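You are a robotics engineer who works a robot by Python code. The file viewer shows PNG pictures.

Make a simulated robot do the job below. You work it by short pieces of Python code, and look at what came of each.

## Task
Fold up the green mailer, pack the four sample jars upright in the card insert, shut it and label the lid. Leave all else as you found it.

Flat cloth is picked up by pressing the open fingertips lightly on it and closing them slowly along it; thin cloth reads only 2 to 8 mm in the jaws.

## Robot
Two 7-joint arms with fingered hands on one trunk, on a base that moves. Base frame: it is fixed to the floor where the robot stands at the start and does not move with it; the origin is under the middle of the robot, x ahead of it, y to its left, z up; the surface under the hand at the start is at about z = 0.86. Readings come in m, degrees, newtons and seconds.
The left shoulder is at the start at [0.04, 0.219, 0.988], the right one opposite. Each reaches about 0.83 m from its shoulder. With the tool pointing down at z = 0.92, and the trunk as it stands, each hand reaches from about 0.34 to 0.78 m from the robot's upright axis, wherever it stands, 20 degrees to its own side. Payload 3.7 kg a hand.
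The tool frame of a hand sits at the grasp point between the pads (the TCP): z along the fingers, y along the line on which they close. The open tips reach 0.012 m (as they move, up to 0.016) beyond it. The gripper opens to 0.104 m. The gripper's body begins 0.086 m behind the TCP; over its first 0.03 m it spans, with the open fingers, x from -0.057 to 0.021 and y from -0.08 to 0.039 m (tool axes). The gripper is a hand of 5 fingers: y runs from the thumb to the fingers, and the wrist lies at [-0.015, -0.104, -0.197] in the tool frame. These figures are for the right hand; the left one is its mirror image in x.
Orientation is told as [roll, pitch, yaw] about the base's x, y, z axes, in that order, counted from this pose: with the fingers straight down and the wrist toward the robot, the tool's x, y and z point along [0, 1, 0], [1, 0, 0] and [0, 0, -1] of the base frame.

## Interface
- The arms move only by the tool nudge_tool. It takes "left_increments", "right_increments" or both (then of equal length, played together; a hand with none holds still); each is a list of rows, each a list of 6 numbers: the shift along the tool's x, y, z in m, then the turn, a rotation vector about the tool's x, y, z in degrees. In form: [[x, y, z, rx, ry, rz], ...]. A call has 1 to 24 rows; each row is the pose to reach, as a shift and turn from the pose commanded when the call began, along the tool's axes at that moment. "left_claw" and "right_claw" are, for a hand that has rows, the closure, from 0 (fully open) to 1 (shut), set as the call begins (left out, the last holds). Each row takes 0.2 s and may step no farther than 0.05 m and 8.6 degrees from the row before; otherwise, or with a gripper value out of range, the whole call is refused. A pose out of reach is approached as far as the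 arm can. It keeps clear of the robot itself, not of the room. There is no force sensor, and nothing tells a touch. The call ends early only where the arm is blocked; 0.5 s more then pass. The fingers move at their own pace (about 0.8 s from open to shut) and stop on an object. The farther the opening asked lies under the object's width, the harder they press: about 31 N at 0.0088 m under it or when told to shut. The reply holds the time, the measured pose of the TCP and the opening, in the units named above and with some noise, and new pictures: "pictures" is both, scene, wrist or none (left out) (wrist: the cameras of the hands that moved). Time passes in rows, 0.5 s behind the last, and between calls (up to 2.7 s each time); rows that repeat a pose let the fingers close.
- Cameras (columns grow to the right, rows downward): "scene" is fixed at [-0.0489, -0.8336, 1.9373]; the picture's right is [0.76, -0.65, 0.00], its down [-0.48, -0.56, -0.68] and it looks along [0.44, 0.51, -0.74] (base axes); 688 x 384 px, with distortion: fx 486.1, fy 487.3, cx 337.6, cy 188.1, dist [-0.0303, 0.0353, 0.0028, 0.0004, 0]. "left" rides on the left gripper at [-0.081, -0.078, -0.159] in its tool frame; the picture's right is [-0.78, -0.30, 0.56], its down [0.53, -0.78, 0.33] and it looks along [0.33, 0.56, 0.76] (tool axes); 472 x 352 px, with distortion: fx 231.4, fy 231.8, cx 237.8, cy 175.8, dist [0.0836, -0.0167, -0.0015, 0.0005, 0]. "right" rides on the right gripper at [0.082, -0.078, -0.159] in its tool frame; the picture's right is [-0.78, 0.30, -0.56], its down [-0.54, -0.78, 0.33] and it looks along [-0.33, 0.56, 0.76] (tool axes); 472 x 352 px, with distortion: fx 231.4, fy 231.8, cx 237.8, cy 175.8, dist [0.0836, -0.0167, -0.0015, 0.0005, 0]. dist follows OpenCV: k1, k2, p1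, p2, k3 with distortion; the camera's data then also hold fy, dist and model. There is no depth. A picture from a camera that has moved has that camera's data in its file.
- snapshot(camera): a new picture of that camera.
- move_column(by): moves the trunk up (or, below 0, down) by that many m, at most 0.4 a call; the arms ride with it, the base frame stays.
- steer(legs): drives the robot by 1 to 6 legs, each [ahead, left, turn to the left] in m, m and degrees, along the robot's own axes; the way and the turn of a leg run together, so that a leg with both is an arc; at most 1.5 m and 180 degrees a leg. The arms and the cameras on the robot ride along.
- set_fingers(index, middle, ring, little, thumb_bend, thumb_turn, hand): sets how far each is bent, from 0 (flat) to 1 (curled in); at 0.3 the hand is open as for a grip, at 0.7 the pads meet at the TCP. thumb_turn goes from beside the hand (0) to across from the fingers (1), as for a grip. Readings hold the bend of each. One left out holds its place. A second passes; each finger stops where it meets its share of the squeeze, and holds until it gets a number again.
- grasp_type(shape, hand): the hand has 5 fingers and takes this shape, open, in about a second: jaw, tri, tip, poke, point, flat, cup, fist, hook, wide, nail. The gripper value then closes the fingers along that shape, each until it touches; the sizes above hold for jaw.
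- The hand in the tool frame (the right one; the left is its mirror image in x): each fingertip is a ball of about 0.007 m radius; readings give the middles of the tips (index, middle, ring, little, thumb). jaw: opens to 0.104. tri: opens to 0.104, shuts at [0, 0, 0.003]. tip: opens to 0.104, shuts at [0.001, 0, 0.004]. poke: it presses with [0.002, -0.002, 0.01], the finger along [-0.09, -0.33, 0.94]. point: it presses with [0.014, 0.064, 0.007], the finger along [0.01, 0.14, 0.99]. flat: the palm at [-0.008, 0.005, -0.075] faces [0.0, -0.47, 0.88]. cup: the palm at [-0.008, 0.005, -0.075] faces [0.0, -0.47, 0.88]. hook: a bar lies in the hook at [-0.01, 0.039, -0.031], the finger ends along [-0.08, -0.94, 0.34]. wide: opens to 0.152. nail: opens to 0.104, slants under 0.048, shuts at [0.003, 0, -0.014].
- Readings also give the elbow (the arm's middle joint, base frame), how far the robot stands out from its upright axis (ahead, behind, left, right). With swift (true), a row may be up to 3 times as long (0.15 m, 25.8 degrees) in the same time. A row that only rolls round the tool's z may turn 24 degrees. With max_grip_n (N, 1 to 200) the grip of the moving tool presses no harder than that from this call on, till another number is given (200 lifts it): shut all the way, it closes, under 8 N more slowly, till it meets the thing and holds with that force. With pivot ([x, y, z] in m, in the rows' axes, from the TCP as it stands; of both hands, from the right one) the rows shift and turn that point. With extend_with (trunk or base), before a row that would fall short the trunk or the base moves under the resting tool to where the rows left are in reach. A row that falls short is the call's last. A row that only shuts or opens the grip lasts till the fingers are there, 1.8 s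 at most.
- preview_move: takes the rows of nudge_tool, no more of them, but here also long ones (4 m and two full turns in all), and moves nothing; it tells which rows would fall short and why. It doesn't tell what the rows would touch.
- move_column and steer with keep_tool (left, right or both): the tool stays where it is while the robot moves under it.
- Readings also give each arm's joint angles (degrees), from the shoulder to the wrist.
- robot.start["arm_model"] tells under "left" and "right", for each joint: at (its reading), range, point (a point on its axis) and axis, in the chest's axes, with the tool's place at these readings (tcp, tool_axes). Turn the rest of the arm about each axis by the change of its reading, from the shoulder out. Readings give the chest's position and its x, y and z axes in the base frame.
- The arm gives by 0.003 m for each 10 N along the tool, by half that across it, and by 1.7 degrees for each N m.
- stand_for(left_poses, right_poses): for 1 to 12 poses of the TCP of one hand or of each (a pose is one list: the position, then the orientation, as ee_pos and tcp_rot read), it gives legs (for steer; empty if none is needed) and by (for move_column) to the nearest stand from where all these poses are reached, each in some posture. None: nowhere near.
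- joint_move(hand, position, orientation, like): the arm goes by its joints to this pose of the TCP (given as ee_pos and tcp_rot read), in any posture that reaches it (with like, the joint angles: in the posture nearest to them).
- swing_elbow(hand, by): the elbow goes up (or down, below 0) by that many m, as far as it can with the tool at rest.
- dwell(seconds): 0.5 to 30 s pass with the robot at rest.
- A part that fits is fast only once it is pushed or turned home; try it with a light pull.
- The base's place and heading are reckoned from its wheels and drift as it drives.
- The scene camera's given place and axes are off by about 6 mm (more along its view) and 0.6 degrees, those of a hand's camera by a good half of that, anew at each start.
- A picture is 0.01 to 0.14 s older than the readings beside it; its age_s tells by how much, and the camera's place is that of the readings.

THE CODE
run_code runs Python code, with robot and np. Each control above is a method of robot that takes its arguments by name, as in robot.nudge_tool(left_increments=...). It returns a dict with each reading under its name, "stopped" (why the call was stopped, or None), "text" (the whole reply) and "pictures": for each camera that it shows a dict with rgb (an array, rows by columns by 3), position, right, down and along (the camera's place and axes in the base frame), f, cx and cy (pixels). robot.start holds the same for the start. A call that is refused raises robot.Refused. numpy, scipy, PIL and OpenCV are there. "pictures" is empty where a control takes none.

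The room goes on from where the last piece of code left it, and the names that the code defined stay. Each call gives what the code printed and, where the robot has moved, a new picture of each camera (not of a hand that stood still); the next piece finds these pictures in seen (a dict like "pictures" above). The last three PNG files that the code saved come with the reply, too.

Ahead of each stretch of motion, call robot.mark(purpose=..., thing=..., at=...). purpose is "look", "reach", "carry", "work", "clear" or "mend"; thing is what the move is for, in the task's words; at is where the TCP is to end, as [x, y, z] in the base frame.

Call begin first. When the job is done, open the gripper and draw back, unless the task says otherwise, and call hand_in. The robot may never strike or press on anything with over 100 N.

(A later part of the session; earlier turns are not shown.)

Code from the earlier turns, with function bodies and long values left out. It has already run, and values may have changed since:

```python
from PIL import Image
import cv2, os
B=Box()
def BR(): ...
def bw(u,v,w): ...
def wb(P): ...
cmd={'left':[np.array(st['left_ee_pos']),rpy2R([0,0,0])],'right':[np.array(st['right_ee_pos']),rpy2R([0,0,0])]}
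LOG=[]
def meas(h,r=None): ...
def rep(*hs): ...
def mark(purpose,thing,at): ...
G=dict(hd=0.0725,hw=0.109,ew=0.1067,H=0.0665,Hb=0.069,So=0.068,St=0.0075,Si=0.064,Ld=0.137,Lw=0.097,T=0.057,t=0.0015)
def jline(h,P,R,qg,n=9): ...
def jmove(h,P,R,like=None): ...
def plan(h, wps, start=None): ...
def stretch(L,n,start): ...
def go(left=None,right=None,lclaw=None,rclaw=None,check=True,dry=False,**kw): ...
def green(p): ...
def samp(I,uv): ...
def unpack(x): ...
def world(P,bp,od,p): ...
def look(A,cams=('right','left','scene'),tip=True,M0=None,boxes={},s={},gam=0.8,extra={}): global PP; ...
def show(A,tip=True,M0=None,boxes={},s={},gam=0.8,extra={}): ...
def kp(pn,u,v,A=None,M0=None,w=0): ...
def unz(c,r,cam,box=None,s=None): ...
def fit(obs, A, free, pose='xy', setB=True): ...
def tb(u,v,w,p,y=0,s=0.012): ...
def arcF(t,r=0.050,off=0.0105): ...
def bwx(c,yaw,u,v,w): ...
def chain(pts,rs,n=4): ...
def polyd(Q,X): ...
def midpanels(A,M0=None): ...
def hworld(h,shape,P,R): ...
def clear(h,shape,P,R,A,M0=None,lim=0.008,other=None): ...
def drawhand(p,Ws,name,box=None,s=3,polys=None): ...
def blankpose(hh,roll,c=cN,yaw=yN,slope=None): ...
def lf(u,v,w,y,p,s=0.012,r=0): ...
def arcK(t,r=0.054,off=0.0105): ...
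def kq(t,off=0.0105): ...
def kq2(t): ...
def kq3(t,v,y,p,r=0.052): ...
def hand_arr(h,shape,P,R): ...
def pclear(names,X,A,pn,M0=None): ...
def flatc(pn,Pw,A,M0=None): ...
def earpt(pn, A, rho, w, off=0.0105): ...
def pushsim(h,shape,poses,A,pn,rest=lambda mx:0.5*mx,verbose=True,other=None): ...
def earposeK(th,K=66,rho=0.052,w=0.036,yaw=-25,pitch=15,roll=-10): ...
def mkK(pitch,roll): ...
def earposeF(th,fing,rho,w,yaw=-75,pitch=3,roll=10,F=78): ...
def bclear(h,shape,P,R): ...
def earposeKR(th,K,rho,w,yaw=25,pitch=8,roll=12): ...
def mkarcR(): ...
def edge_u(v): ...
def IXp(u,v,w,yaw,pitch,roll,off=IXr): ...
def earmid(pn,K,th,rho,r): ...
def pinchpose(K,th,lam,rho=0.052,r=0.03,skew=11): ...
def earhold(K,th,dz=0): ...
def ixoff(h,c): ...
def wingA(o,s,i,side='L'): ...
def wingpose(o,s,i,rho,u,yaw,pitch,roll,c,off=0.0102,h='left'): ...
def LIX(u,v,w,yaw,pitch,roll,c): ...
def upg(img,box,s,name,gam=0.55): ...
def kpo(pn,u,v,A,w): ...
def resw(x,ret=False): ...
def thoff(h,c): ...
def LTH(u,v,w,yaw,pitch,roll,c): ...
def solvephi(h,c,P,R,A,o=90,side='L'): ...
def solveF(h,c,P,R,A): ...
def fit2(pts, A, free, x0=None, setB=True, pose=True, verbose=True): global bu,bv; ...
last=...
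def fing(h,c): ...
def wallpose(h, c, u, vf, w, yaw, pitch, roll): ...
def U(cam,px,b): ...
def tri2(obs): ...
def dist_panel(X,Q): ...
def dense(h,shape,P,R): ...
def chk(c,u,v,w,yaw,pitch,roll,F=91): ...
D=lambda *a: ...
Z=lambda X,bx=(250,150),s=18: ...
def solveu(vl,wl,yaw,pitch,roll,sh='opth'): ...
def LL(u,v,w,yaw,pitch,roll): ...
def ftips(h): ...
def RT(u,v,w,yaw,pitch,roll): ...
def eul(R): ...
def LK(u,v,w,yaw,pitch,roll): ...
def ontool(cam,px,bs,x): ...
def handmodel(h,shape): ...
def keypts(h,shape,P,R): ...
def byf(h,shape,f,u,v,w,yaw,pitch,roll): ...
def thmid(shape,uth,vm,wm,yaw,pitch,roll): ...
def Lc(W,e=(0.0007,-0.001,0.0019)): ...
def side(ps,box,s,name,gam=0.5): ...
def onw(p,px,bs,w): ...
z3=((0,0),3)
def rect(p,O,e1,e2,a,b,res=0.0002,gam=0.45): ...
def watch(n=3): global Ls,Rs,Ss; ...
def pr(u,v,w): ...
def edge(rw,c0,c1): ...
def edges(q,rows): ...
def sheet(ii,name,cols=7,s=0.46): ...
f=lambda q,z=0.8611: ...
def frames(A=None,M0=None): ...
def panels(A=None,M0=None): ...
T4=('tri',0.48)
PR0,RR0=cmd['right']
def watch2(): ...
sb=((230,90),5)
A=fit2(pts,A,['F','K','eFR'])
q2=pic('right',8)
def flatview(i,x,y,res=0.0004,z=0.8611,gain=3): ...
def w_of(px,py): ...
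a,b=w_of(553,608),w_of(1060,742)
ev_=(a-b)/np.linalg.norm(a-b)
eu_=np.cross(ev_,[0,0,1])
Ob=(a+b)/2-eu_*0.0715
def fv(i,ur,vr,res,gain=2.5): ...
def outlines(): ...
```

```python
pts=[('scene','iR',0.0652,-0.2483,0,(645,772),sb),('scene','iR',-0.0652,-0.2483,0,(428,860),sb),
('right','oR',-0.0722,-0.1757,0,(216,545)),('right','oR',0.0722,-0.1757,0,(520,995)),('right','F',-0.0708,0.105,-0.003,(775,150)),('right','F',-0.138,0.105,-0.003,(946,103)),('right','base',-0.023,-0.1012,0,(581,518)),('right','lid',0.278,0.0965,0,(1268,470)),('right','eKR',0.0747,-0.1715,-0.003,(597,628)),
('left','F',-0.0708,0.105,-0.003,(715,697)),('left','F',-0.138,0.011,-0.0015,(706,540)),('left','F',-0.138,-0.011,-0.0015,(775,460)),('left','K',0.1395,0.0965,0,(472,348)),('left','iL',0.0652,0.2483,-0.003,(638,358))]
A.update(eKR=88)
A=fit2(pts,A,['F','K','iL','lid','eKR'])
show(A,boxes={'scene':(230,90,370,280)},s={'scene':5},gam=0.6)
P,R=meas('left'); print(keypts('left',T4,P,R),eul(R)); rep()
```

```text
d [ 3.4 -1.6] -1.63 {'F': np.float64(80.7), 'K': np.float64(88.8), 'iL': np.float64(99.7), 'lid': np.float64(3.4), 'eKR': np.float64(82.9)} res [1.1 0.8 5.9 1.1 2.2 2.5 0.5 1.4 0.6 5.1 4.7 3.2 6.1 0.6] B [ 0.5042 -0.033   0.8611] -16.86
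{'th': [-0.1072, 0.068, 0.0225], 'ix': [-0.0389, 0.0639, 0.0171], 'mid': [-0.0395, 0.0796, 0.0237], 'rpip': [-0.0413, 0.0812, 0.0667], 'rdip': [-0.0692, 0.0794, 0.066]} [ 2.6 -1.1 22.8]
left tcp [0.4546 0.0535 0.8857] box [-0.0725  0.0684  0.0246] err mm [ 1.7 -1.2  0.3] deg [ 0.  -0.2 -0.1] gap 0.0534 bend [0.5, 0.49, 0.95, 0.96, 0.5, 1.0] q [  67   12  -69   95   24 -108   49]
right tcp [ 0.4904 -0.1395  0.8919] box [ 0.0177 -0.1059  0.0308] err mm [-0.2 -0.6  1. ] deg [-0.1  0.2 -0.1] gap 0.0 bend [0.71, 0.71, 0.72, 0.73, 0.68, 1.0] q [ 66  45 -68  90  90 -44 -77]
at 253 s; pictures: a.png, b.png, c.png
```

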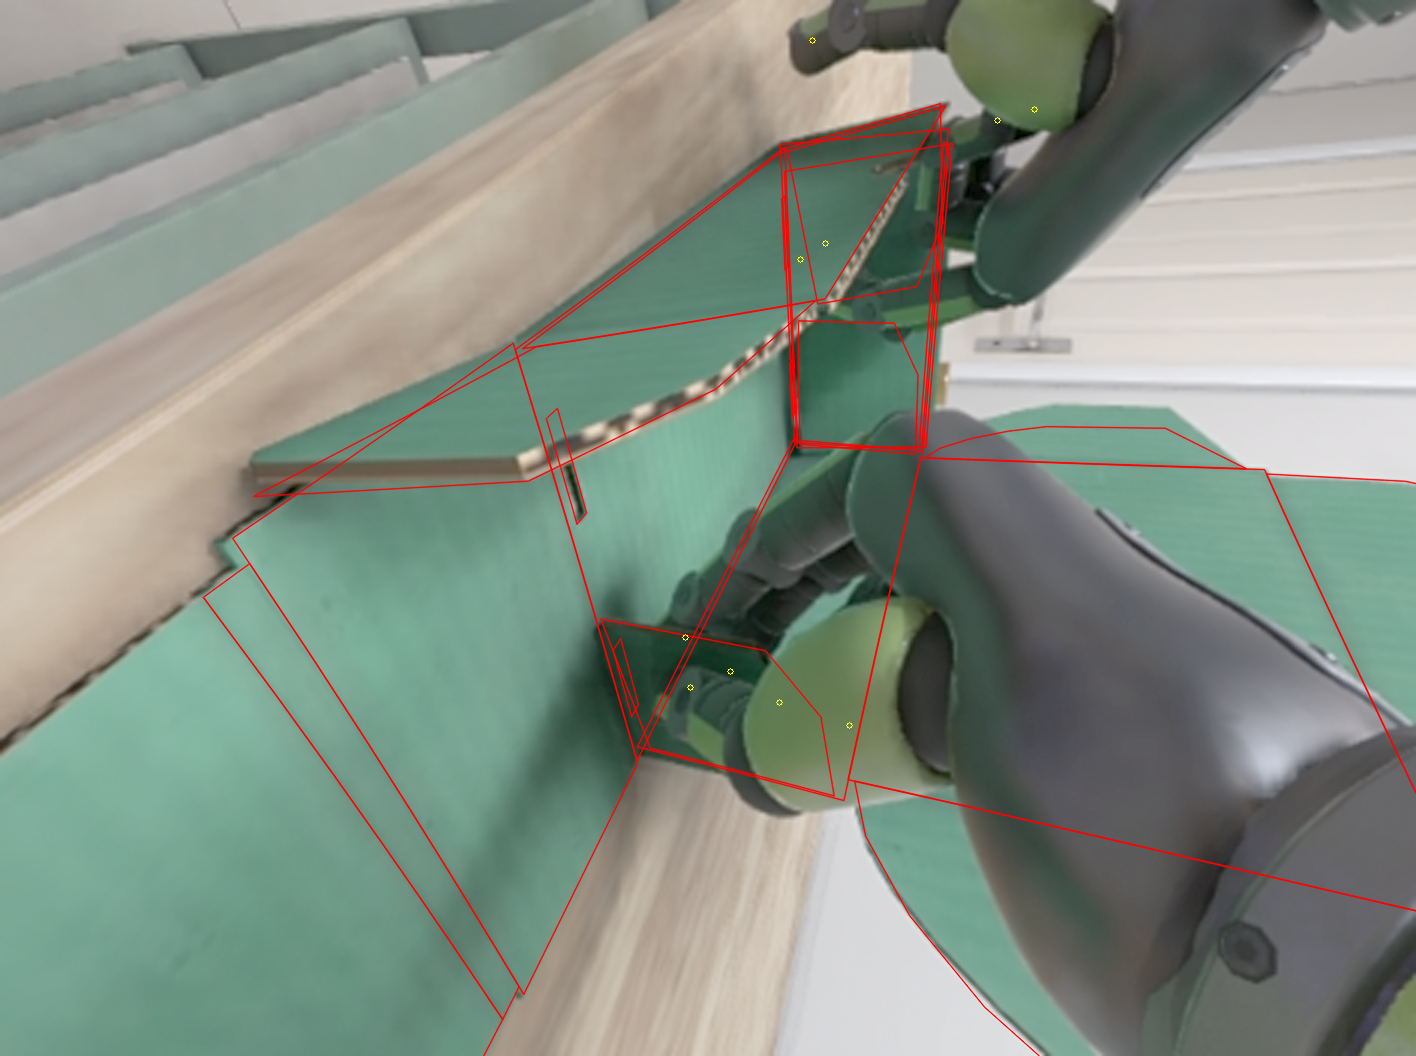

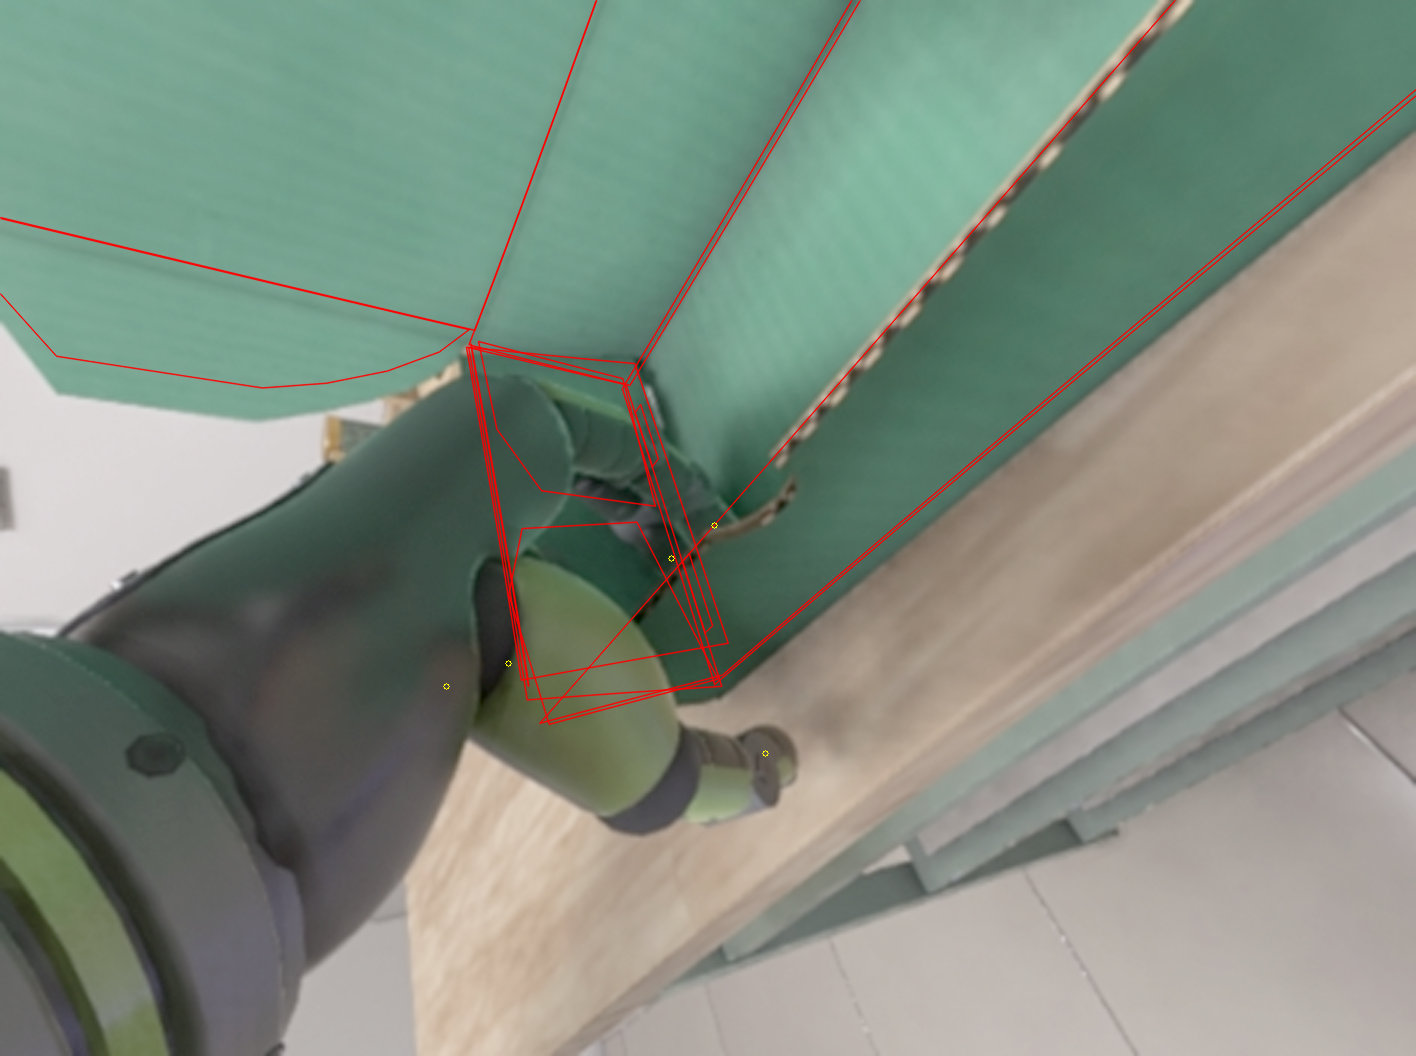

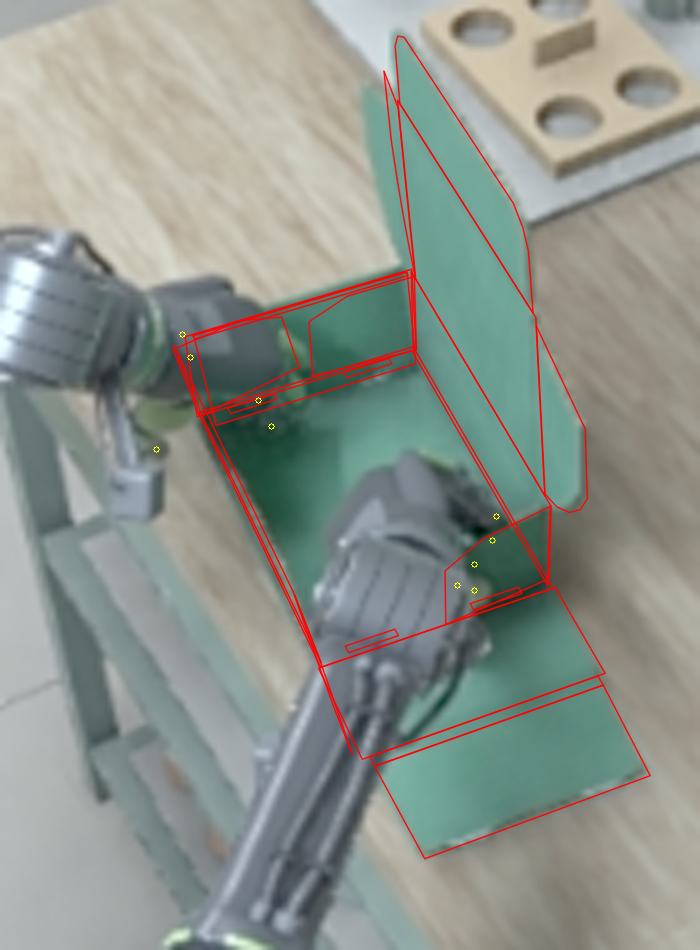

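```python
Bc0,By0=B.c.copy(),B.yaw
ptsL=[p_ for p_ in pts if p_[0]=='left']*2+[p_ for p_ in pts if p_[0]=='scene']+[p_ for p_ in pts if p_[0]=='right' and p_[1]=='oR']
A=fit2(ptsL,A,['F','K','iL'])
P,R=meas('left'); print(keypts('left',T4,P,R),eul(R))
Wp=[(cmd['left'][0],cmd['left'][1],1),thmid(T4,-0.099,0.078,0.040,-2,0,20)+(2,),thmid(T4,-0.090,0.080,0.048,-7,-1,17.5)+(1,),thmid(T4,-0.0835,0.083,0.047,-7,-1,17.5)+(2,)]
Rw_=hworld('right',1.0,*meas('right'))
for w in Wp: print(keypts('left',T4,w[0],w[1]),clear('left',T4,w[0],w[1],dict(A,F=84),other=Rw_,lim=0.004)[:5])
go(left=Wp,dry=True); print(wb(PR0),wb(cmd['right'][0]))
```

```text
d [-1.8  2.7] 0.42 {'F': np.float64(82.9), 'K': np.float64(91.8), 'iL': np.float64(95.3)} res [ 3.1  2.5  0.6  0.9  0.2  3.1  2.5  0.6  0.9  0.2  0.3  1.4 10.   5.5] B [ 0.5024 -0.0303  0.8611] -16.45
{'th': [-0.1042, 0.0667, 0.0225], 'ix': [-0.036, 0.0621, 0.0171], 'mid': [-0.0364, 0.0778, 0.0237], 'rpip': [-0.0382, 0.0794, 0.0667], 'rdip': [-0.0662, 0.0778, 0.066]} [ 2.1 -1.1 22.8]
{'th': [-0.106, 0.0679, 0.0223], 'ix': [-0.0377, 0.0634, 0.0166], 'mid': [-0.0382, 0.079, 0.0232], 'rpip': [-0.0398, 0.0806, 0.0663], 'rdip': [-0.0678, 0.079, 0.0656]} [(-1, 'middle11', 'iL'), (-1, 'ring9', 'F')]
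{'th': [-0.099, 0.0718, 0.0379], 'ix': [-0.0312, 0.062, 0.0342], 'mid': [-0.0306, 0.078, 0.04], 'rpip': [-0.033, 0.0819, 0.0829], 'rdip': [-0.061, 0.0822, 0.0816]} []
{'th': [-0.09, 0.0797, 0.0475], 'ix': [-0.0234, 0.0639, 0.0429], 'mid': [-0.0213, 0.08, 0.048], 'rpip': [-0.0224, 0.0858, 0.0907], 'rdip': [-0.0503, 0.0886, 0.0899]} []
{'th': [-0.0835, 0.0827, 0.0465], 'ix': [-0.0169, 0.0669, 0.0419], 'mid': [-0.0148, 0.083, 0.047], 'rpip': [-0.0159, 0.0888, 0.0897], 'rdip': [-0.0438, 0.0916, 0.0889]} [(-2, 'thumb12', 'F'), (2, 'middle11', 'iL')]
6 rows every row is in reach
left fingertips at the last pose, as now bent (base frame): [[0.506, 0.036, 0.905], [0.513, 0.052, 0.91], [0.475, 0.065, 0.972], [0.478, 0.074, 0.982], [0.446, 0.071, 0.909]]
[ 0.01897663 -0.10763391  0.02303416] [ 0.01956899 -0.10753844  0.02983416]
at 253 s; pictures: scene
```

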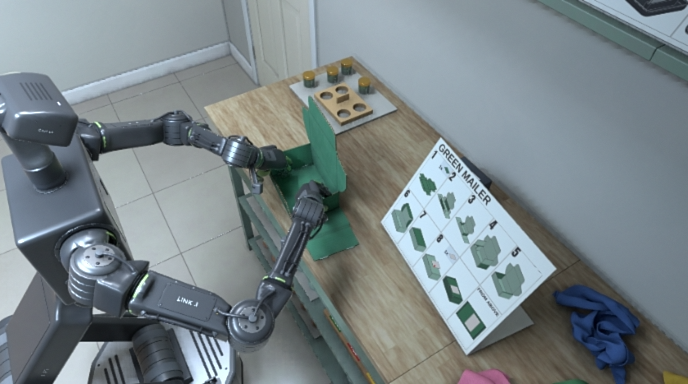

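```python
PRc=cmd['right'][0].copy()
mark('work','front wall of the mailer (hold it upright)',Wp[-1][0])
go(left=Wp,right=[(PR0,RR0,1),(PR0,RR0,5)])
print(last['left_fingertips']); print(keypts('left',T4,*meas('left')))
A.update(F=89,K=92.3)
look(A,boxes={'scene':(230,90,370,280),'right':(240,10,360,160)},s={'scene':5,'right':8},gam=0.6)
upg(PP['right']['rgb'],(290,15,335,70),20,'c.png',0.55)
```

```text
left tcp [0.4767 0.0566 0.9117] box [-0.0493  0.0761  0.0506] err mm [-0.  -1.5  1.8] deg [-0.2 -0.2  0.1] gap 0.0541 bend [0.5, 0.49, 0.95, 0.96, 0.5, 1.0] q [ 68  17 -63  96  30 -99  40]
right tcp [ 0.4903 -0.1382  0.8893] box [ 0.0189 -0.1069  0.0282] err mm [-0.1  0.8  5.2] deg [-0.1 -0.2  0. ] gap 0.0 bend [0.71, 0.71, 0.72, 0.72, 0.69, 1.0] q [ 66  45 -68  90  90 -43 -78]
[[-0.0092, 0.0344, 0.0038], [0.0086, 0.0347, 0.004], [0.0257, -0.0068, -0.0563], [0.0372, -0.0078, -0.0617], [0.0002, -0.0361, 0.0027]]
{'th': [-0.0835, 0.0812, 0.0482], 'ix': [-0.0169, 0.0655, 0.0439], 'mid': [-0.0148, 0.0816, 0.0489], 'rpip': [-0.0161, 0.0875, 0.0916], 'rdip': [-0.044, 0.0903, 0.0907]}
at 255 s; pictures: scene, left, a.png, b.png, c.png
```

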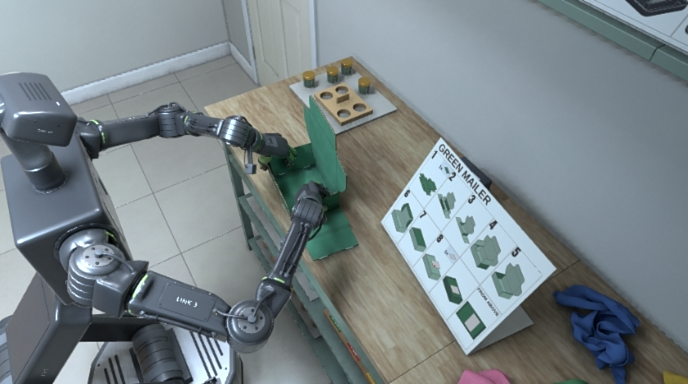

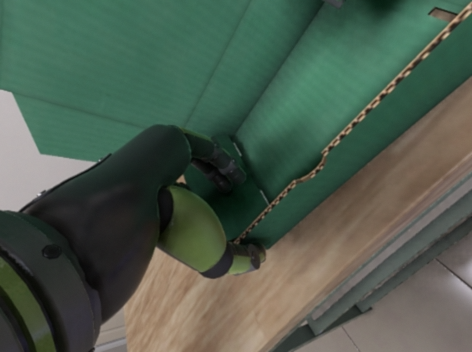

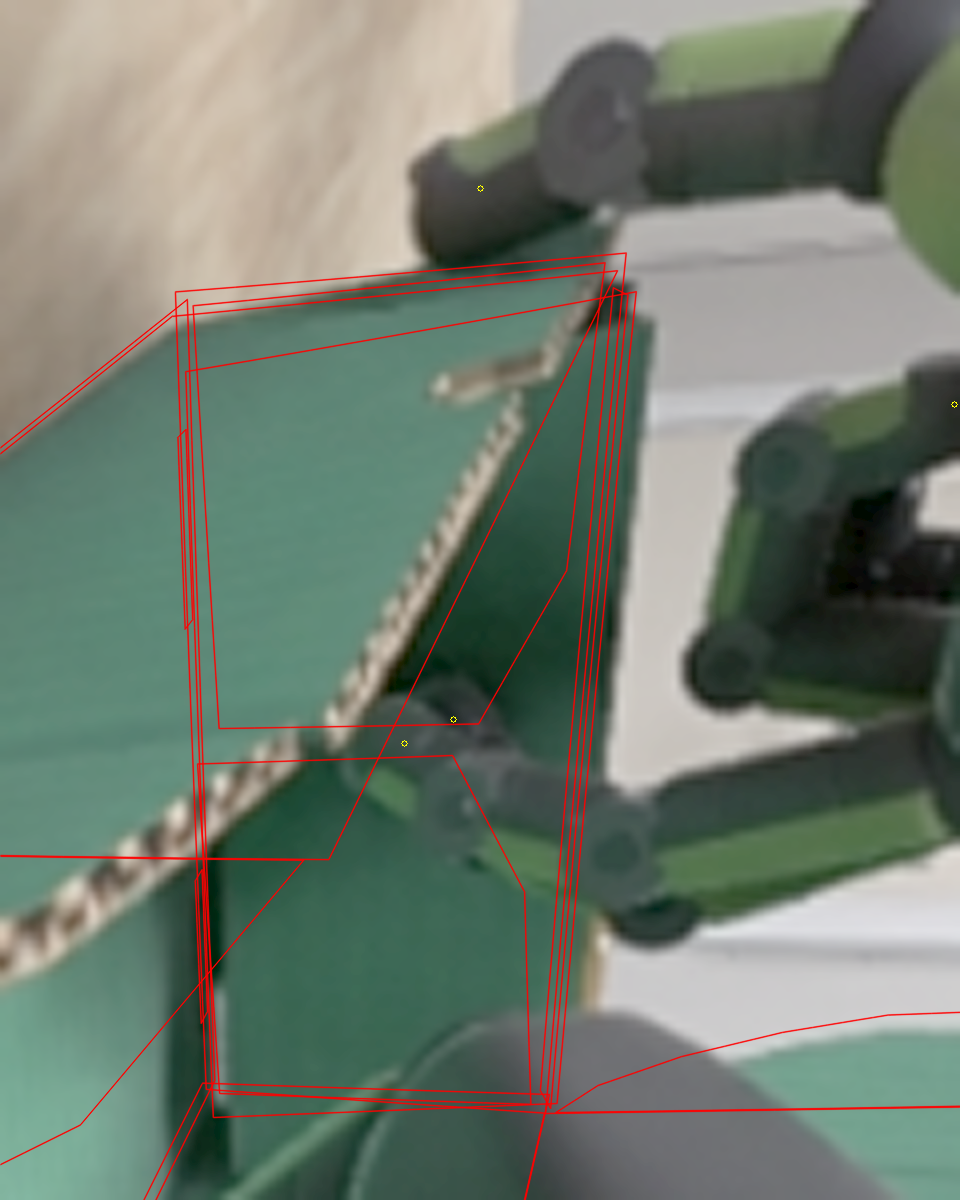

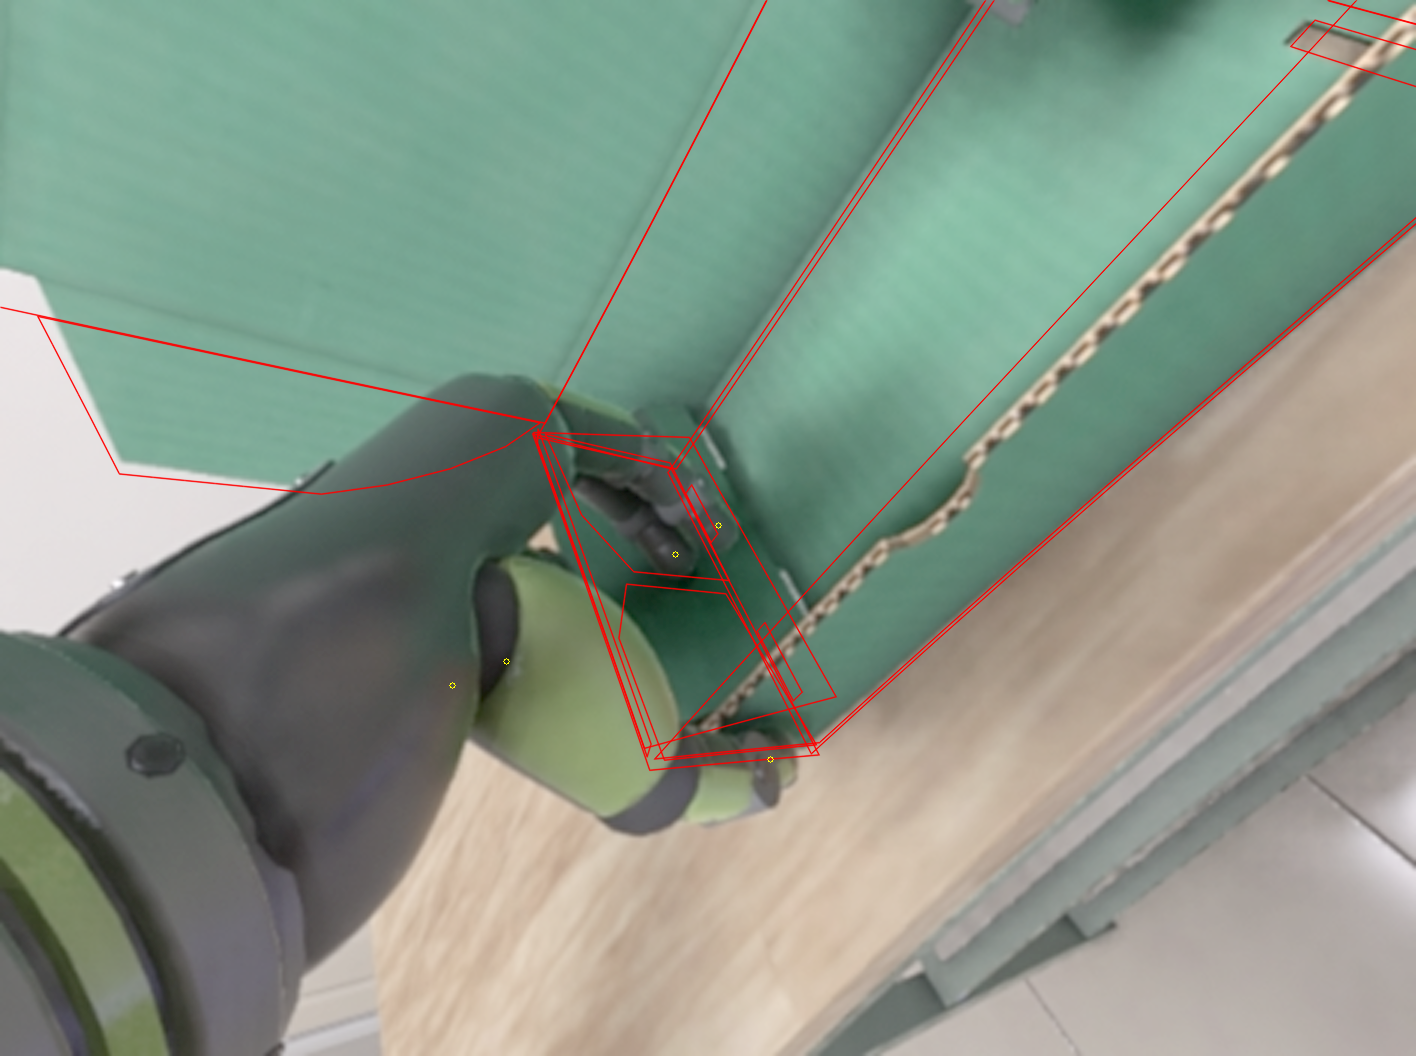

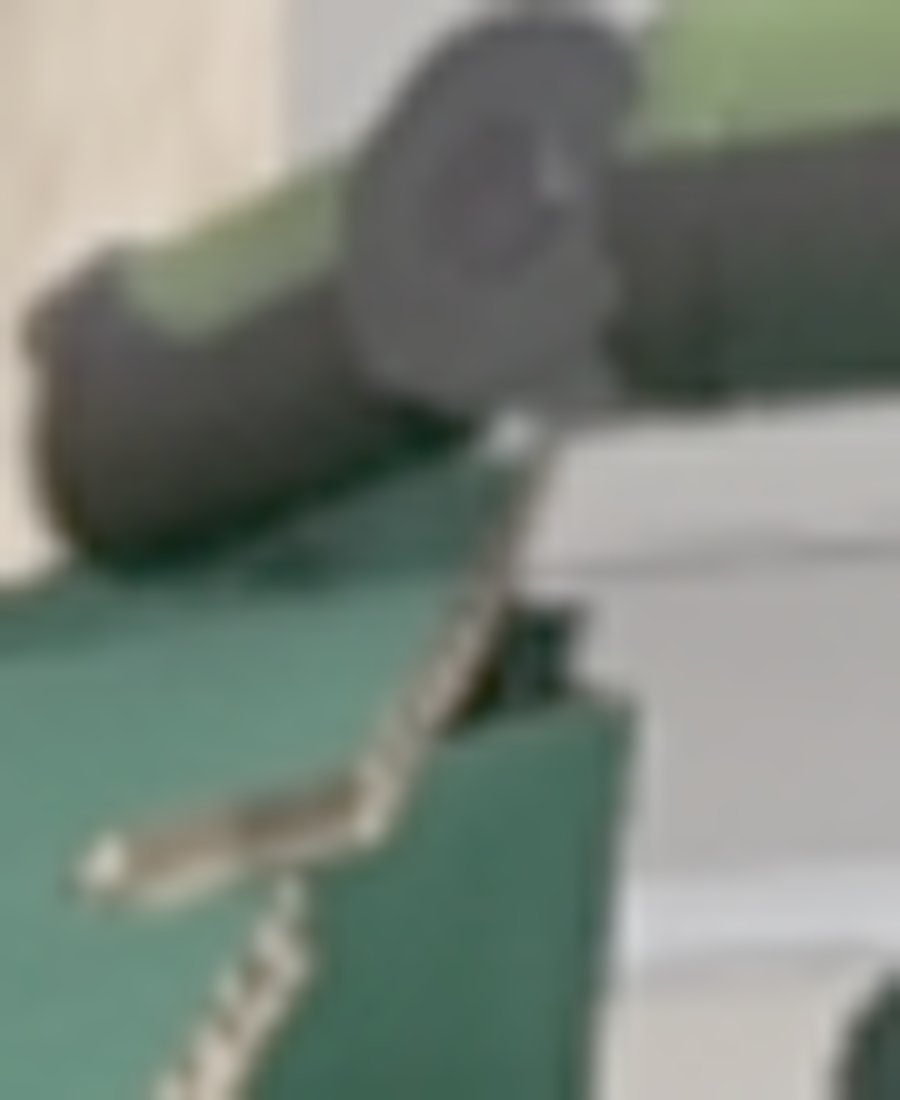

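```python
bs=((240,10),8)
pts=[('left','F',-0.138,0.011,-0.0015,(885,548)),('left','F',-0.138,-0.011,-0.0015,(972,460)),('left','base',-0.023,-0.0991,0,(1285,42)),('left','base',-0.023,-0.1042,0,(1307,20)),('left','iL',0.0652,0.2483,-0.003,(692,405)),('left','iL',0.038-0.011,0.2501,-0.003,(724,468)),('left','iL',-0.038+0.011,0.2501,-0.003,(783,572)),
('right','F',-0.0708,0.105,-0.003,(175,325),bs),('right','F',-0.138,0.105,-0.003,(618,222),bs),('right','oL',-0.0722,0.1757,-0.003,(637,285),bs)]
A=fit2(pts,A,['F','iL'])
P,R=meas('left'); print(keypts('left',T4,P,R),eul(R))
Wp=[thmid(T4,-0.092,0.073,0.058,-11,5,15)+(1,),thmid(T4,-0.091,0.064,0.069,-15,12,13)+(2,),thmid(T4,-0.0865,0.064,0.069,-15,12,13)+(2,),thmid(T4,-0.0815,0.065,0.068,-15,12,13)+(2,)]
for w in Wp: print(keypts('left',T4,w[0],w[1]),solvephi('left',T4,w[0],w[1],A)[:2],clear('left',T4,w[0],w[1],dict(A,F=83,iL=70),other=Rw_,lim=0.004)[:5])
go(left=Wp,dry=True);
```

```text
d [ 3.2 -0.9] -1.31 {'F': np.float64(81.9), 'iL': np.float64(89.0)} res [3.  0.2 1.9 0.6 0.8 2.  1.9 0.8 0.2 1.9] B [ 0.5056 -0.0313  0.8611] -17.75
{'th': [-0.0886, 0.0792, 0.0482], 'ix': [-0.0216, 0.065, 0.0439], 'mid': [-0.02, 0.0811, 0.0489], 'rpip': [-0.0214, 0.0871, 0.0916], 'rdip': [-0.0493, 0.0892, 0.0907]} [-5.6 -0.8 17.3]
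{'th': [-0.092, 0.0773, 0.0508], 'ix': [-0.0266, 0.0568, 0.0536], 'mid': [-0.0238, 0.073, 0.058], 'rpip': [-0.0285, 0.0815, 0.1], 'rdip': [-0.0559, 0.0861, 0.0963]} (129, 'middle11') []
{'th': [-0.091, 0.0727, 0.0539], 'ix': [-0.0281, 0.0478, 0.0653], 'mid': [-0.0246, 0.064, 0.069], 'rpip': [-0.0332, 0.0756, 0.1096], 'rdip': [-0.0596, 0.0819, 0.1026]} (106, 'middle11') []
{'th': [-0.0865, 0.0727, 0.0539], 'ix': [-0.0236, 0.0478, 0.0653], 'mid': [-0.0201, 0.064, 0.069], 'rpip': [-0.0287, 0.0756, 0.1096], 'rdip': [-0.0551, 0.0819, 0.1026]} (106, 'middle11') [(0, 'thumb15', 'F')]
{'th': [-0.0815, 0.0737, 0.0529], 'ix': [-0.0186, 0.0488, 0.0643], 'mid': [-0.0151, 0.065, 0.068], 'rpip': [-0.0237, 0.0766, 0.1086], 'rdip': [-0.0501, 0.0829, 0.1016]} (108, 'middle11') [(-5, 'thumb15', 'F')]
7 rows every row is in reach
left fingertips at the last pose, as now bent (base frame): [[0.503, 0.018, 0.927], [0.512, 0.032, 0.931], [0.469, 0.064, 0.983], [0.472, 0.074, 0.991], [0.45, 0.063, 0.916]]
at 255 s; pictures: scene
```

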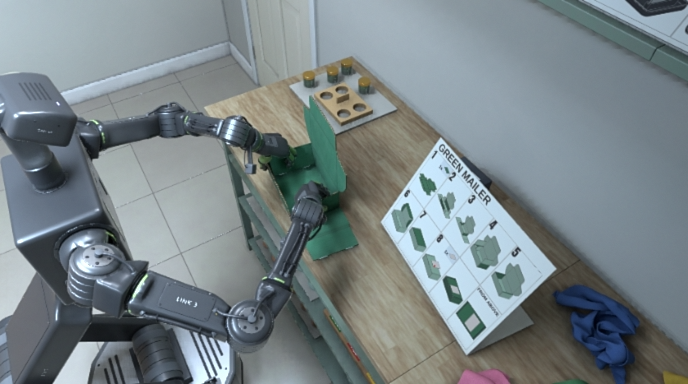

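```python
PR2=PR0+D(0,0,-0.002)
mark('work','front wall of the mailer (hold it upright)',Wp[-1][0])
go(left=Wp,right=[(PR2,RR0,2),(PR2,RR0,5)])
print(last['left_fingertips']); print(keypts('left',T4,*meas('left')))
A.update(F=89,K=92.3,sL=55,iL=85)
look(A,boxes={'scene':(230,90,370,280),'right':(240,10,360,160)},s={'scene':5,'right':8},gam=0.6)
upg(PP['right']['rgb'],(290,25,335,80),20,'c.png',0.55)
```

```text
left tcp [0.4795 0.0437 0.9253] box [-0.0477  0.0635  0.0642] err mm [ 2.  -1.   1.3] deg [-0.2 -0.   0.1] gap 0.0539 bend [0.5, 0.49, 0.95, 0.96, 0.49, 1.0] q [ 63  24 -61 106  26 -85  39]
right tcp [ 0.4909 -0.1388  0.888 ] box [ 0.0188 -0.1069  0.0269] err mm [0.7 0.4 5.9] deg [ 0.1 -0.3 -0.1] gap 0.0 bend [0.7, 0.71, 0.72, 0.73, 0.68, 1.0] q [ 66  44 -68  90  90 -43 -78]
[[-0.0092, 0.0344, 0.0038], [0.0086, 0.0352, 0.0046], [0.0257, -0.0068, -0.0563], [0.0372, -0.0078, -0.0617], [0.0001, -0.0353, 0.0033]]
{'th': [-0.0796, 0.0726, 0.0541], 'ix': [-0.0166, 0.0479, 0.0656], 'mid': [-0.0132, 0.0641, 0.0693], 'rpip': [-0.0218, 0.0758, 0.1099], 'rdip': [-0.0482, 0.082, 0.1029]}
at 257 s; pictures: scene, left, a.png, b.png, c.png
```

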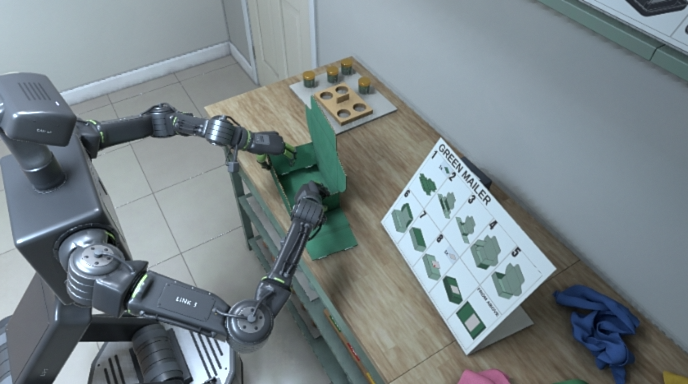

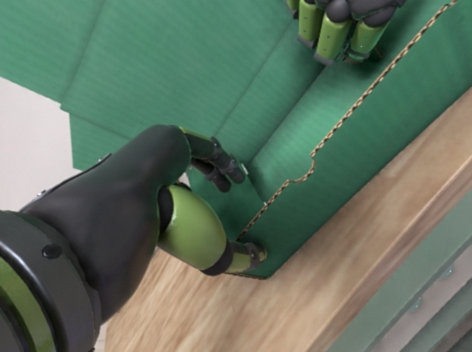

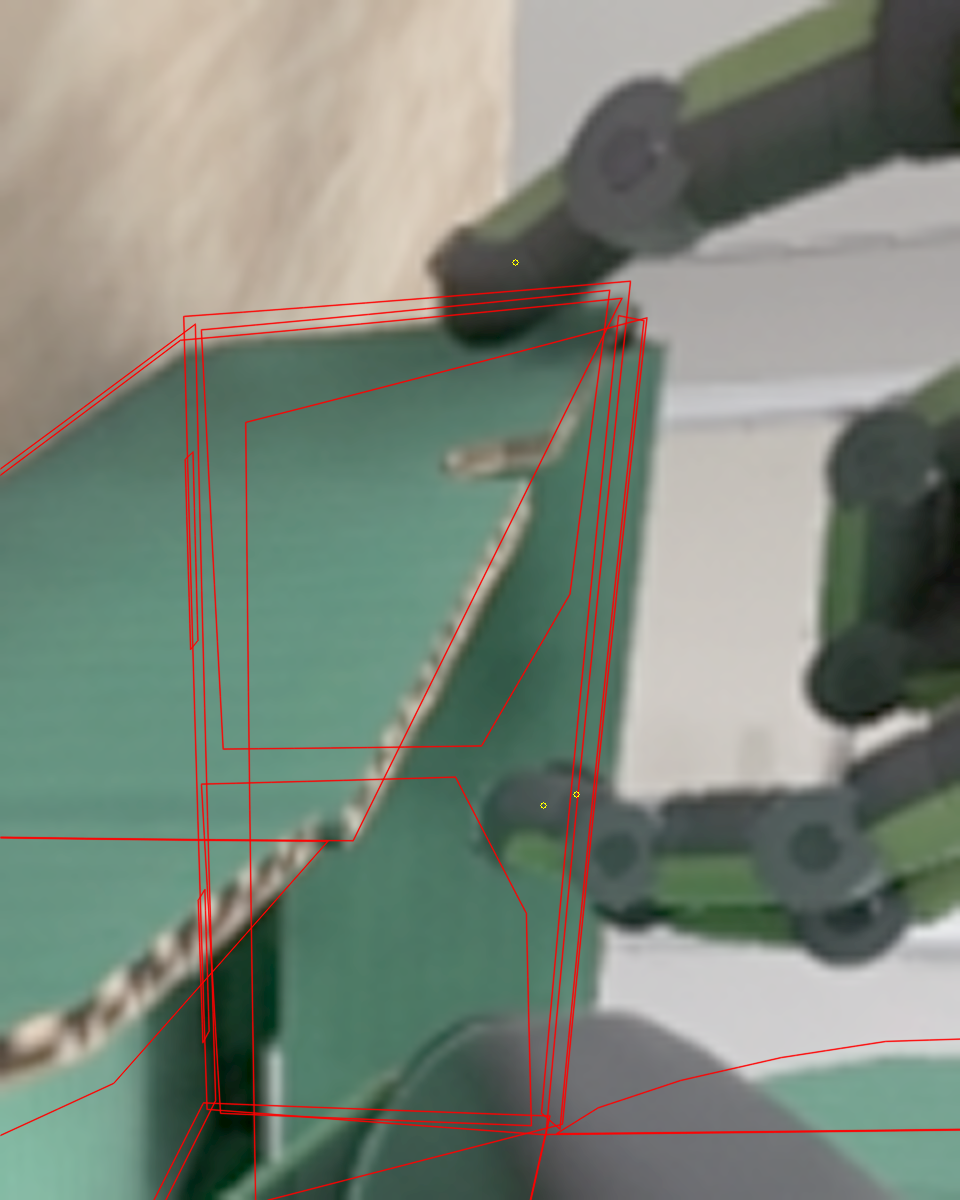

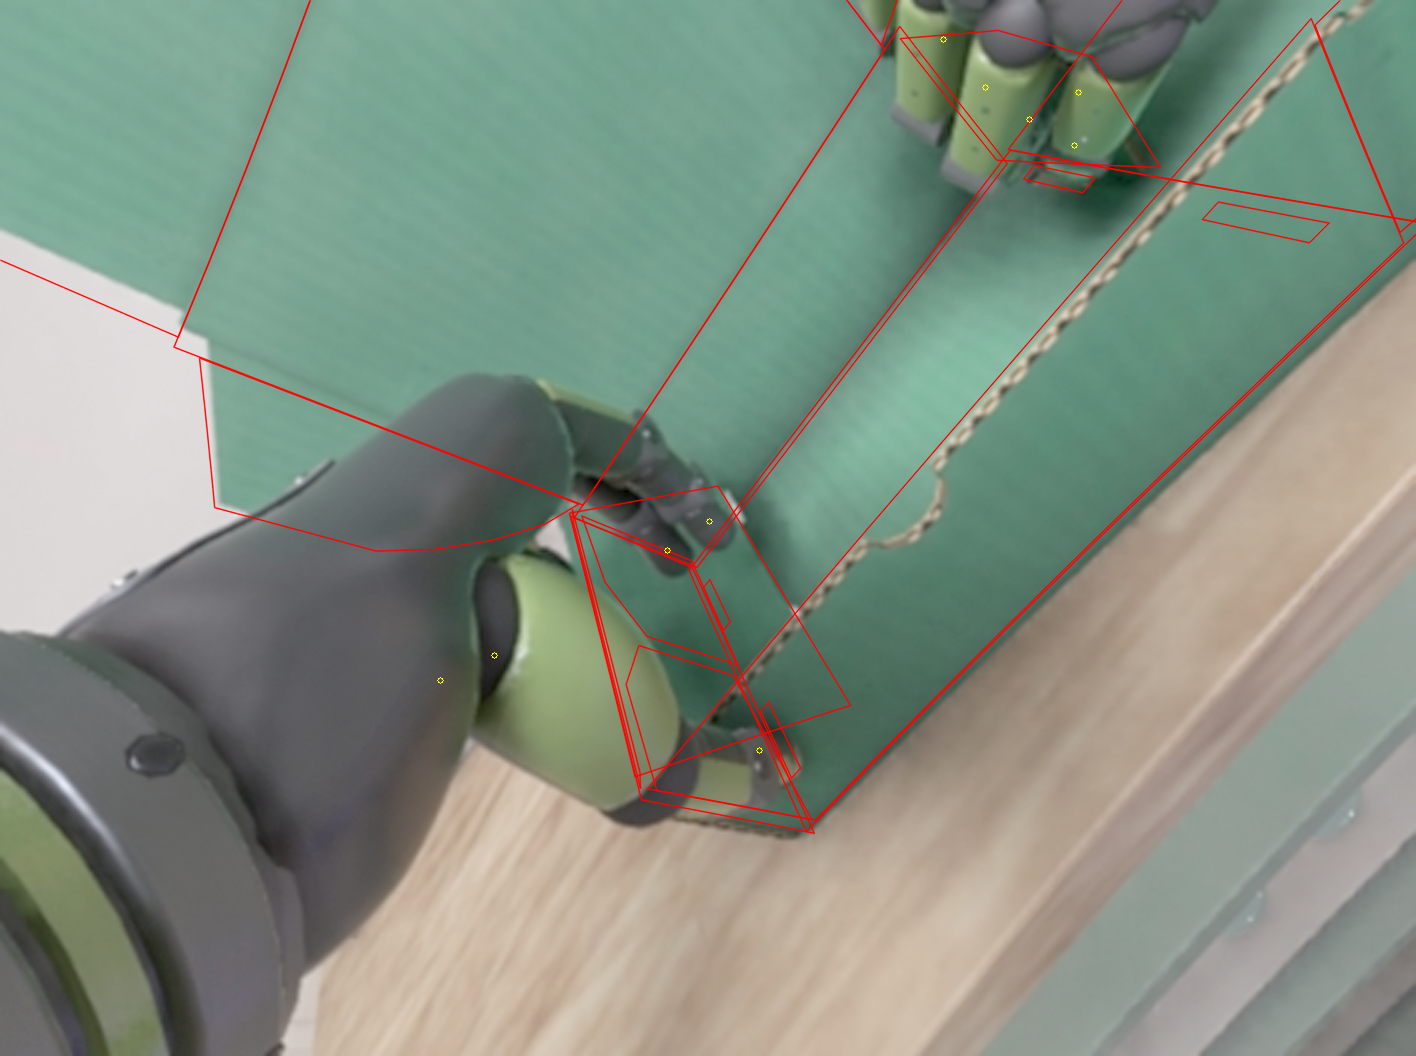

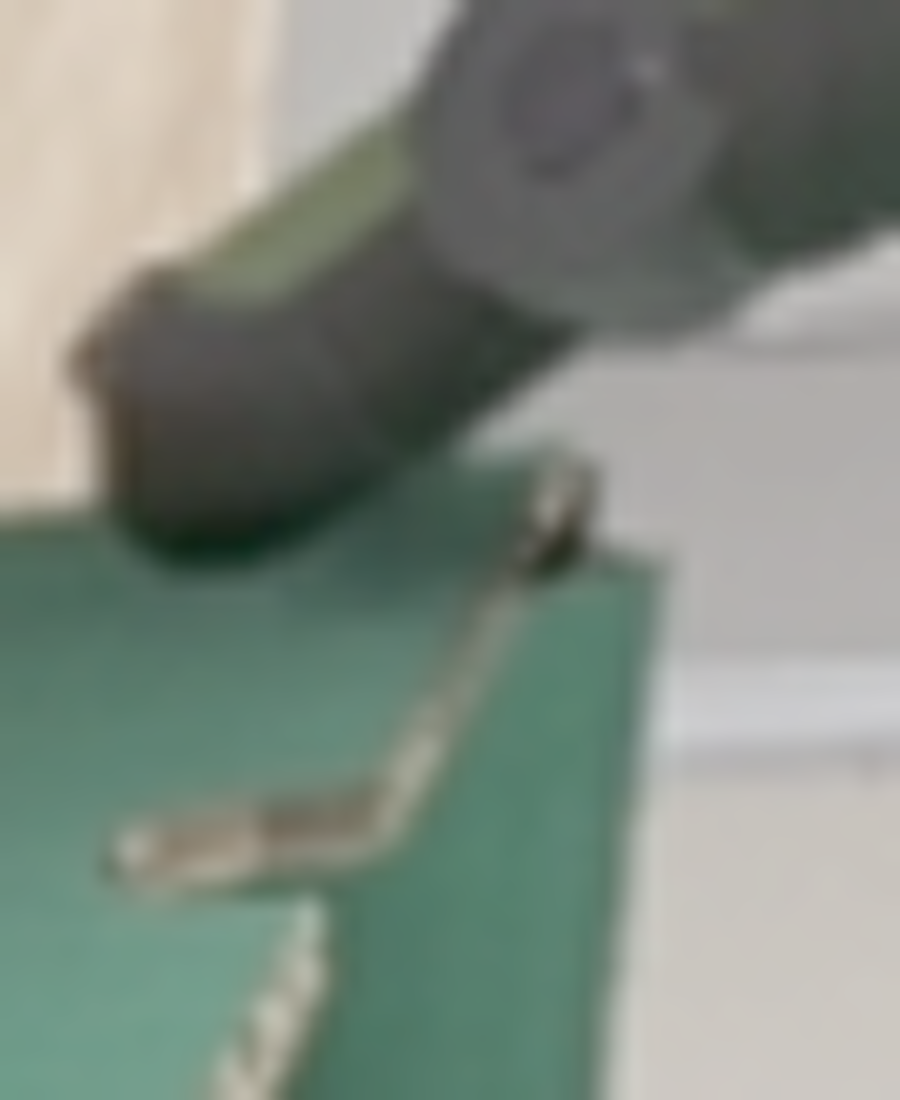

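```python
pts=[('left','F',-0.138,0.011,-0.0015,(868,547)),('left','F',-0.138,-0.011,-0.0015,(938,463)),('left','F',-0.0708,0.105,-0.003,(812,832)),('left','F',-0.138,-0.1037,-0.0015,(1325,22)),('left','lid',0.278,0.0965,0,(180,318)),
('right','F',-0.0708,0.105,-0.003,(185,348),bs),('right','F',-0.138,0.105,-0.003,(620,297),bs),('right','oL',-0.0722,0.1757,-0.003,(637,306),bs)]
A=fit2(pts,A,['F','lid'])
P,R=meas('left'); k=keypts('left',T4,P,R); print(k,eul(R))
uth=k['th'][0]-0.0012
Wa=[thmid(T4,uth,0.0745,0.058,-12,7,15)+(1,),thmid(T4,uth,0.085,0.049,-9,2,16.5)+(2,),thmid(T4,uth,0.0945,0.043,-7,-1,17)+(2,),thmid(T4,uth,0.0970,0.040,-7,-1,17)+(1,),thmid(T4,uth,0.0980,0.033,-7,-1,17)+(1,),thmid(T4,uth-0.0005,0.1003,0.0225,-7,-1,17.8)+(2,)]
for w in Wa: print(keypts('left',T4,w[0],w[1]))
go(left=Wa,dry=True);
```

```text
d [ 1.  -0.9] -1.09 {'F': np.float64(87.8), 'lid': np.float64(-2.3)} res [3.5 1.9 2.9 0.9 3.  1.1 1.5 1.1] B [ 0.5066 -0.0321  0.8611] -18.85
{'th': [-0.0822, 0.0715, 0.0541], 'ix': [-0.0188, 0.048, 0.0656], 'mid': [-0.0156, 0.0643, 0.0693], 'rpip': [-0.0245, 0.0759, 0.1099], 'rdip': [-0.051, 0.0816, 0.1029]} [-13.8  12.1  12.8]
{'th': [-0.0834, 0.08, 0.0484], 'ix': [-0.0185, 0.0583, 0.0536], 'mid': [-0.0156, 0.0745, 0.058], 'rpip': [-0.0216, 0.0834, 0.0998], 'rdip': [-0.0488, 0.0885, 0.0951]}
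{'th': [-0.0834, 0.087, 0.0451], 'ix': [-0.0172, 0.0689, 0.0442], 'mid': [-0.0148, 0.085, 0.049], 'rpip': [-0.0178, 0.0919, 0.0914], 'rdip': [-0.0455, 0.0956, 0.0892]}
{'th': [-0.0834, 0.0942, 0.0426], 'ix': [-0.0168, 0.0784, 0.038], 'mid': [-0.0147, 0.0945, 0.043], 'rpip': [-0.0158, 0.1007, 0.0857], 'rdip': [-0.0437, 0.1034, 0.0849]}
{'th': [-0.0834, 0.0967, 0.0396], 'ix': [-0.0168, 0.0809, 0.035], 'mid': [-0.0147, 0.097, 0.04], 'rpip': [-0.0158, 0.1032, 0.0827], 'rdip': [-0.0437, 0.1059, 0.0819]}
{'th': [-0.0834, 0.0977, 0.0326], 'ix': [-0.0168, 0.0819, 0.028], 'mid': [-0.0147, 0.098, 0.033], 'rpip': [-0.0158, 0.1042, 0.0757], 'rdip': [-0.0437, 0.1069, 0.0749]}
{'th': [-0.0839, 0.1, 0.022], 'ix': [-0.0173, 0.0842, 0.0173], 'mid': [-0.0152, 0.1003, 0.0225], 'rpip': [-0.0163, 0.1059, 0.0652], 'rdip': [-0.0442, 0.1087, 0.0645]}
9 rows every row is in reach
left fingertips at the last pose, as now bent (base frame): [[0.518, 0.05, 0.88], [0.527, 0.065, 0.886], [0.488, 0.08, 0.948], [0.492, 0.089, 0.958], [0.46, 0.088, 0.885]]
at 257 s; pictures: scene
```

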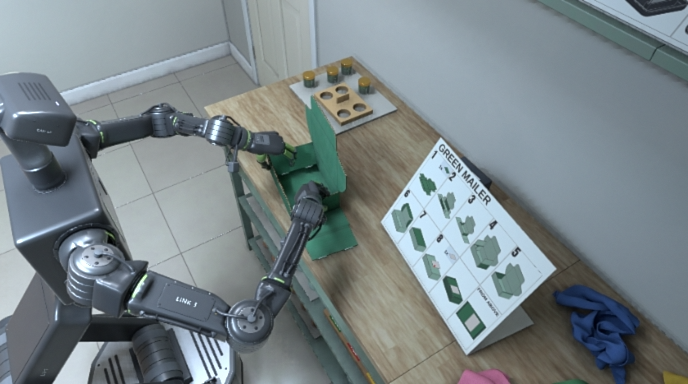

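```python
nn=[onw(PP['left'],q,z3,0.0657) for q in ((868,547),(938,463))]; dv=(nn[0][1]+nn[1][1])/2; print(nn,dv)
B.c=B.c+D(0,dv,0)
uth=-0.0826
Wa=[thmid(T4,uth,0.0745,0.058,-12,7,15)+(1,),thmid(T4,uth,0.085,0.049,-9,2,16.5)+(2,),thmid(T4,uth,0.0945,0.043,-7,-1,17)+(2,),thmid(T4,uth,0.0968,0.040,-7,-1,17)+(1,),thmid(T4,uth,0.0978,0.033,-7,-1,17)+(1,),thmid(T4,uth-0.0005,0.1000,0.0225,-7,-1,17.8)+(2,)]
mark('work','left inner wall of the mailer (out against the ears, then top down)',Wa[-1][0])
go(left=Wa)
print(last['left_fingertips']); print(keypts('left',T4,*meas('left'))); rep('right')
def watch3():
    look(A,boxes={'scene':(230,90,370,280),'right':(240,10,360,160)},s={'scene':5,'right':8},gam=0.6)
    Rs=[p for p in LOG if p['cam']=='right'][-2:]
    side(Rs,(300,35,335,85),20,'a.png',0.55)
    side(Rs,(250,95,330,160),9,'c.png',0.5)
    e=edges(PP['right'],range(42,66)); print(' '.join('%d:%.1f'%(k,v+0.12*(k-50)-300) for k,v in e.items()))
    eu,ev,ew=BR().T; o=[]
    for p in [p for p in LOG if p['cam']=='left'][-2:]:
        im=rect(p,bw(0,0,0.0657),ev,eu,(-0.025,0.025),(-0.09,-0.06),res=0.0001,gam=0.8).copy()
        for v in (-0.0115,0,0.0115): x=int((v+0.025)/0.0001); im[::6,x]=(255,0,0)
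        y=int((-0.06+0.0708)/0.0001); im[y,::6]=(255,0,0)
        im2=rect(p,bw(0,0,0),eu,ev,(-0.04,0.04),(0.085,0.115),res=0.0001).astype(float); im2=np.clip((im2-50)*2.4,0,255).astype(np.uint8).copy()
        for v in (0.095,0.10,0.105): y=int((0.115-v)/0.0001); im2[y,::6]=(255,0,0)
        o.append(np.hstack([im[:298,:498],im2[:298,:798]]))
    Image.fromarray(np.vstack(o)).save('b.png')
def edges(q,rows):
    g=q['rgb'].astype(float)[...,0]; out={}
    for rw in rows:
        y=g[rw,310:330]; th=(150+35)/2
        idx=[i for i in range(len(y)-3) if y[i]<th and (y[i+1:i+3]>=th).all()]
        if idx: i=idx[-1]; out[rw]=310+i+(th-y[i])/(y[i+1]-y[i])
    return out
A.update(sL=90,iL=90)
watch3()
```

```text
[array([-0.0826,  0.0142,  0.0657]), array([-0.0814, -0.0098,  0.0657])] 0.0022000000000000006
left tcp [0.4926 0.067  0.8983] box [-0.0453  0.0871  0.0372] err mm [ 3.6 -7.5 13. ] deg [ 0.5 -1.6 -0.5] gap 0.0536 bend [0.5, 0.5, 0.95, 0.96, 0.49, 1.0] q [ 66  20 -64  95  30 -93  37]
[[-0.0092, 0.0344, 0.0038], [0.0087, 0.0334, 0.0036], [0.0255, -0.0063, -0.0546], [0.0372, -0.0078, -0.0617], [0.0001, -0.0353, 0.0033]]
{'th': [-0.0794, 0.0925, 0.0341], 'ix': [-0.0128, 0.0763, 0.0311], 'mid': [-0.0107, 0.0923, 0.0365], 'rpip': [-0.013, 0.0975, 0.0792], 'rdip': [-0.0408, 0.1005, 0.0777]}
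right tcp [ 0.4912 -0.1384  0.8903] box [ 0.0198 -0.1077  0.0292] err mm [0.8 0.9 8.2] deg [ 0.1 -0.5 -0.1] gap 0.0 bend [0.71, 0.71, 0.72, 0.72, 0.69, 1.0] q [ 66  44 -68  90  90 -43 -78]
44:21.5 45:14.1 49:16.2 50:16.5 51:18.0 52:18.1 53:18.1 54:18.1 55:19.5 56:20.4 57:20.5 58:20.4 59:20.3 60:20.3 61:20.4 62:20.5 63:20.3 64:20.3 65:20.3
at 260 s; pictures: scene, left, a.png, c.png, b.png
```

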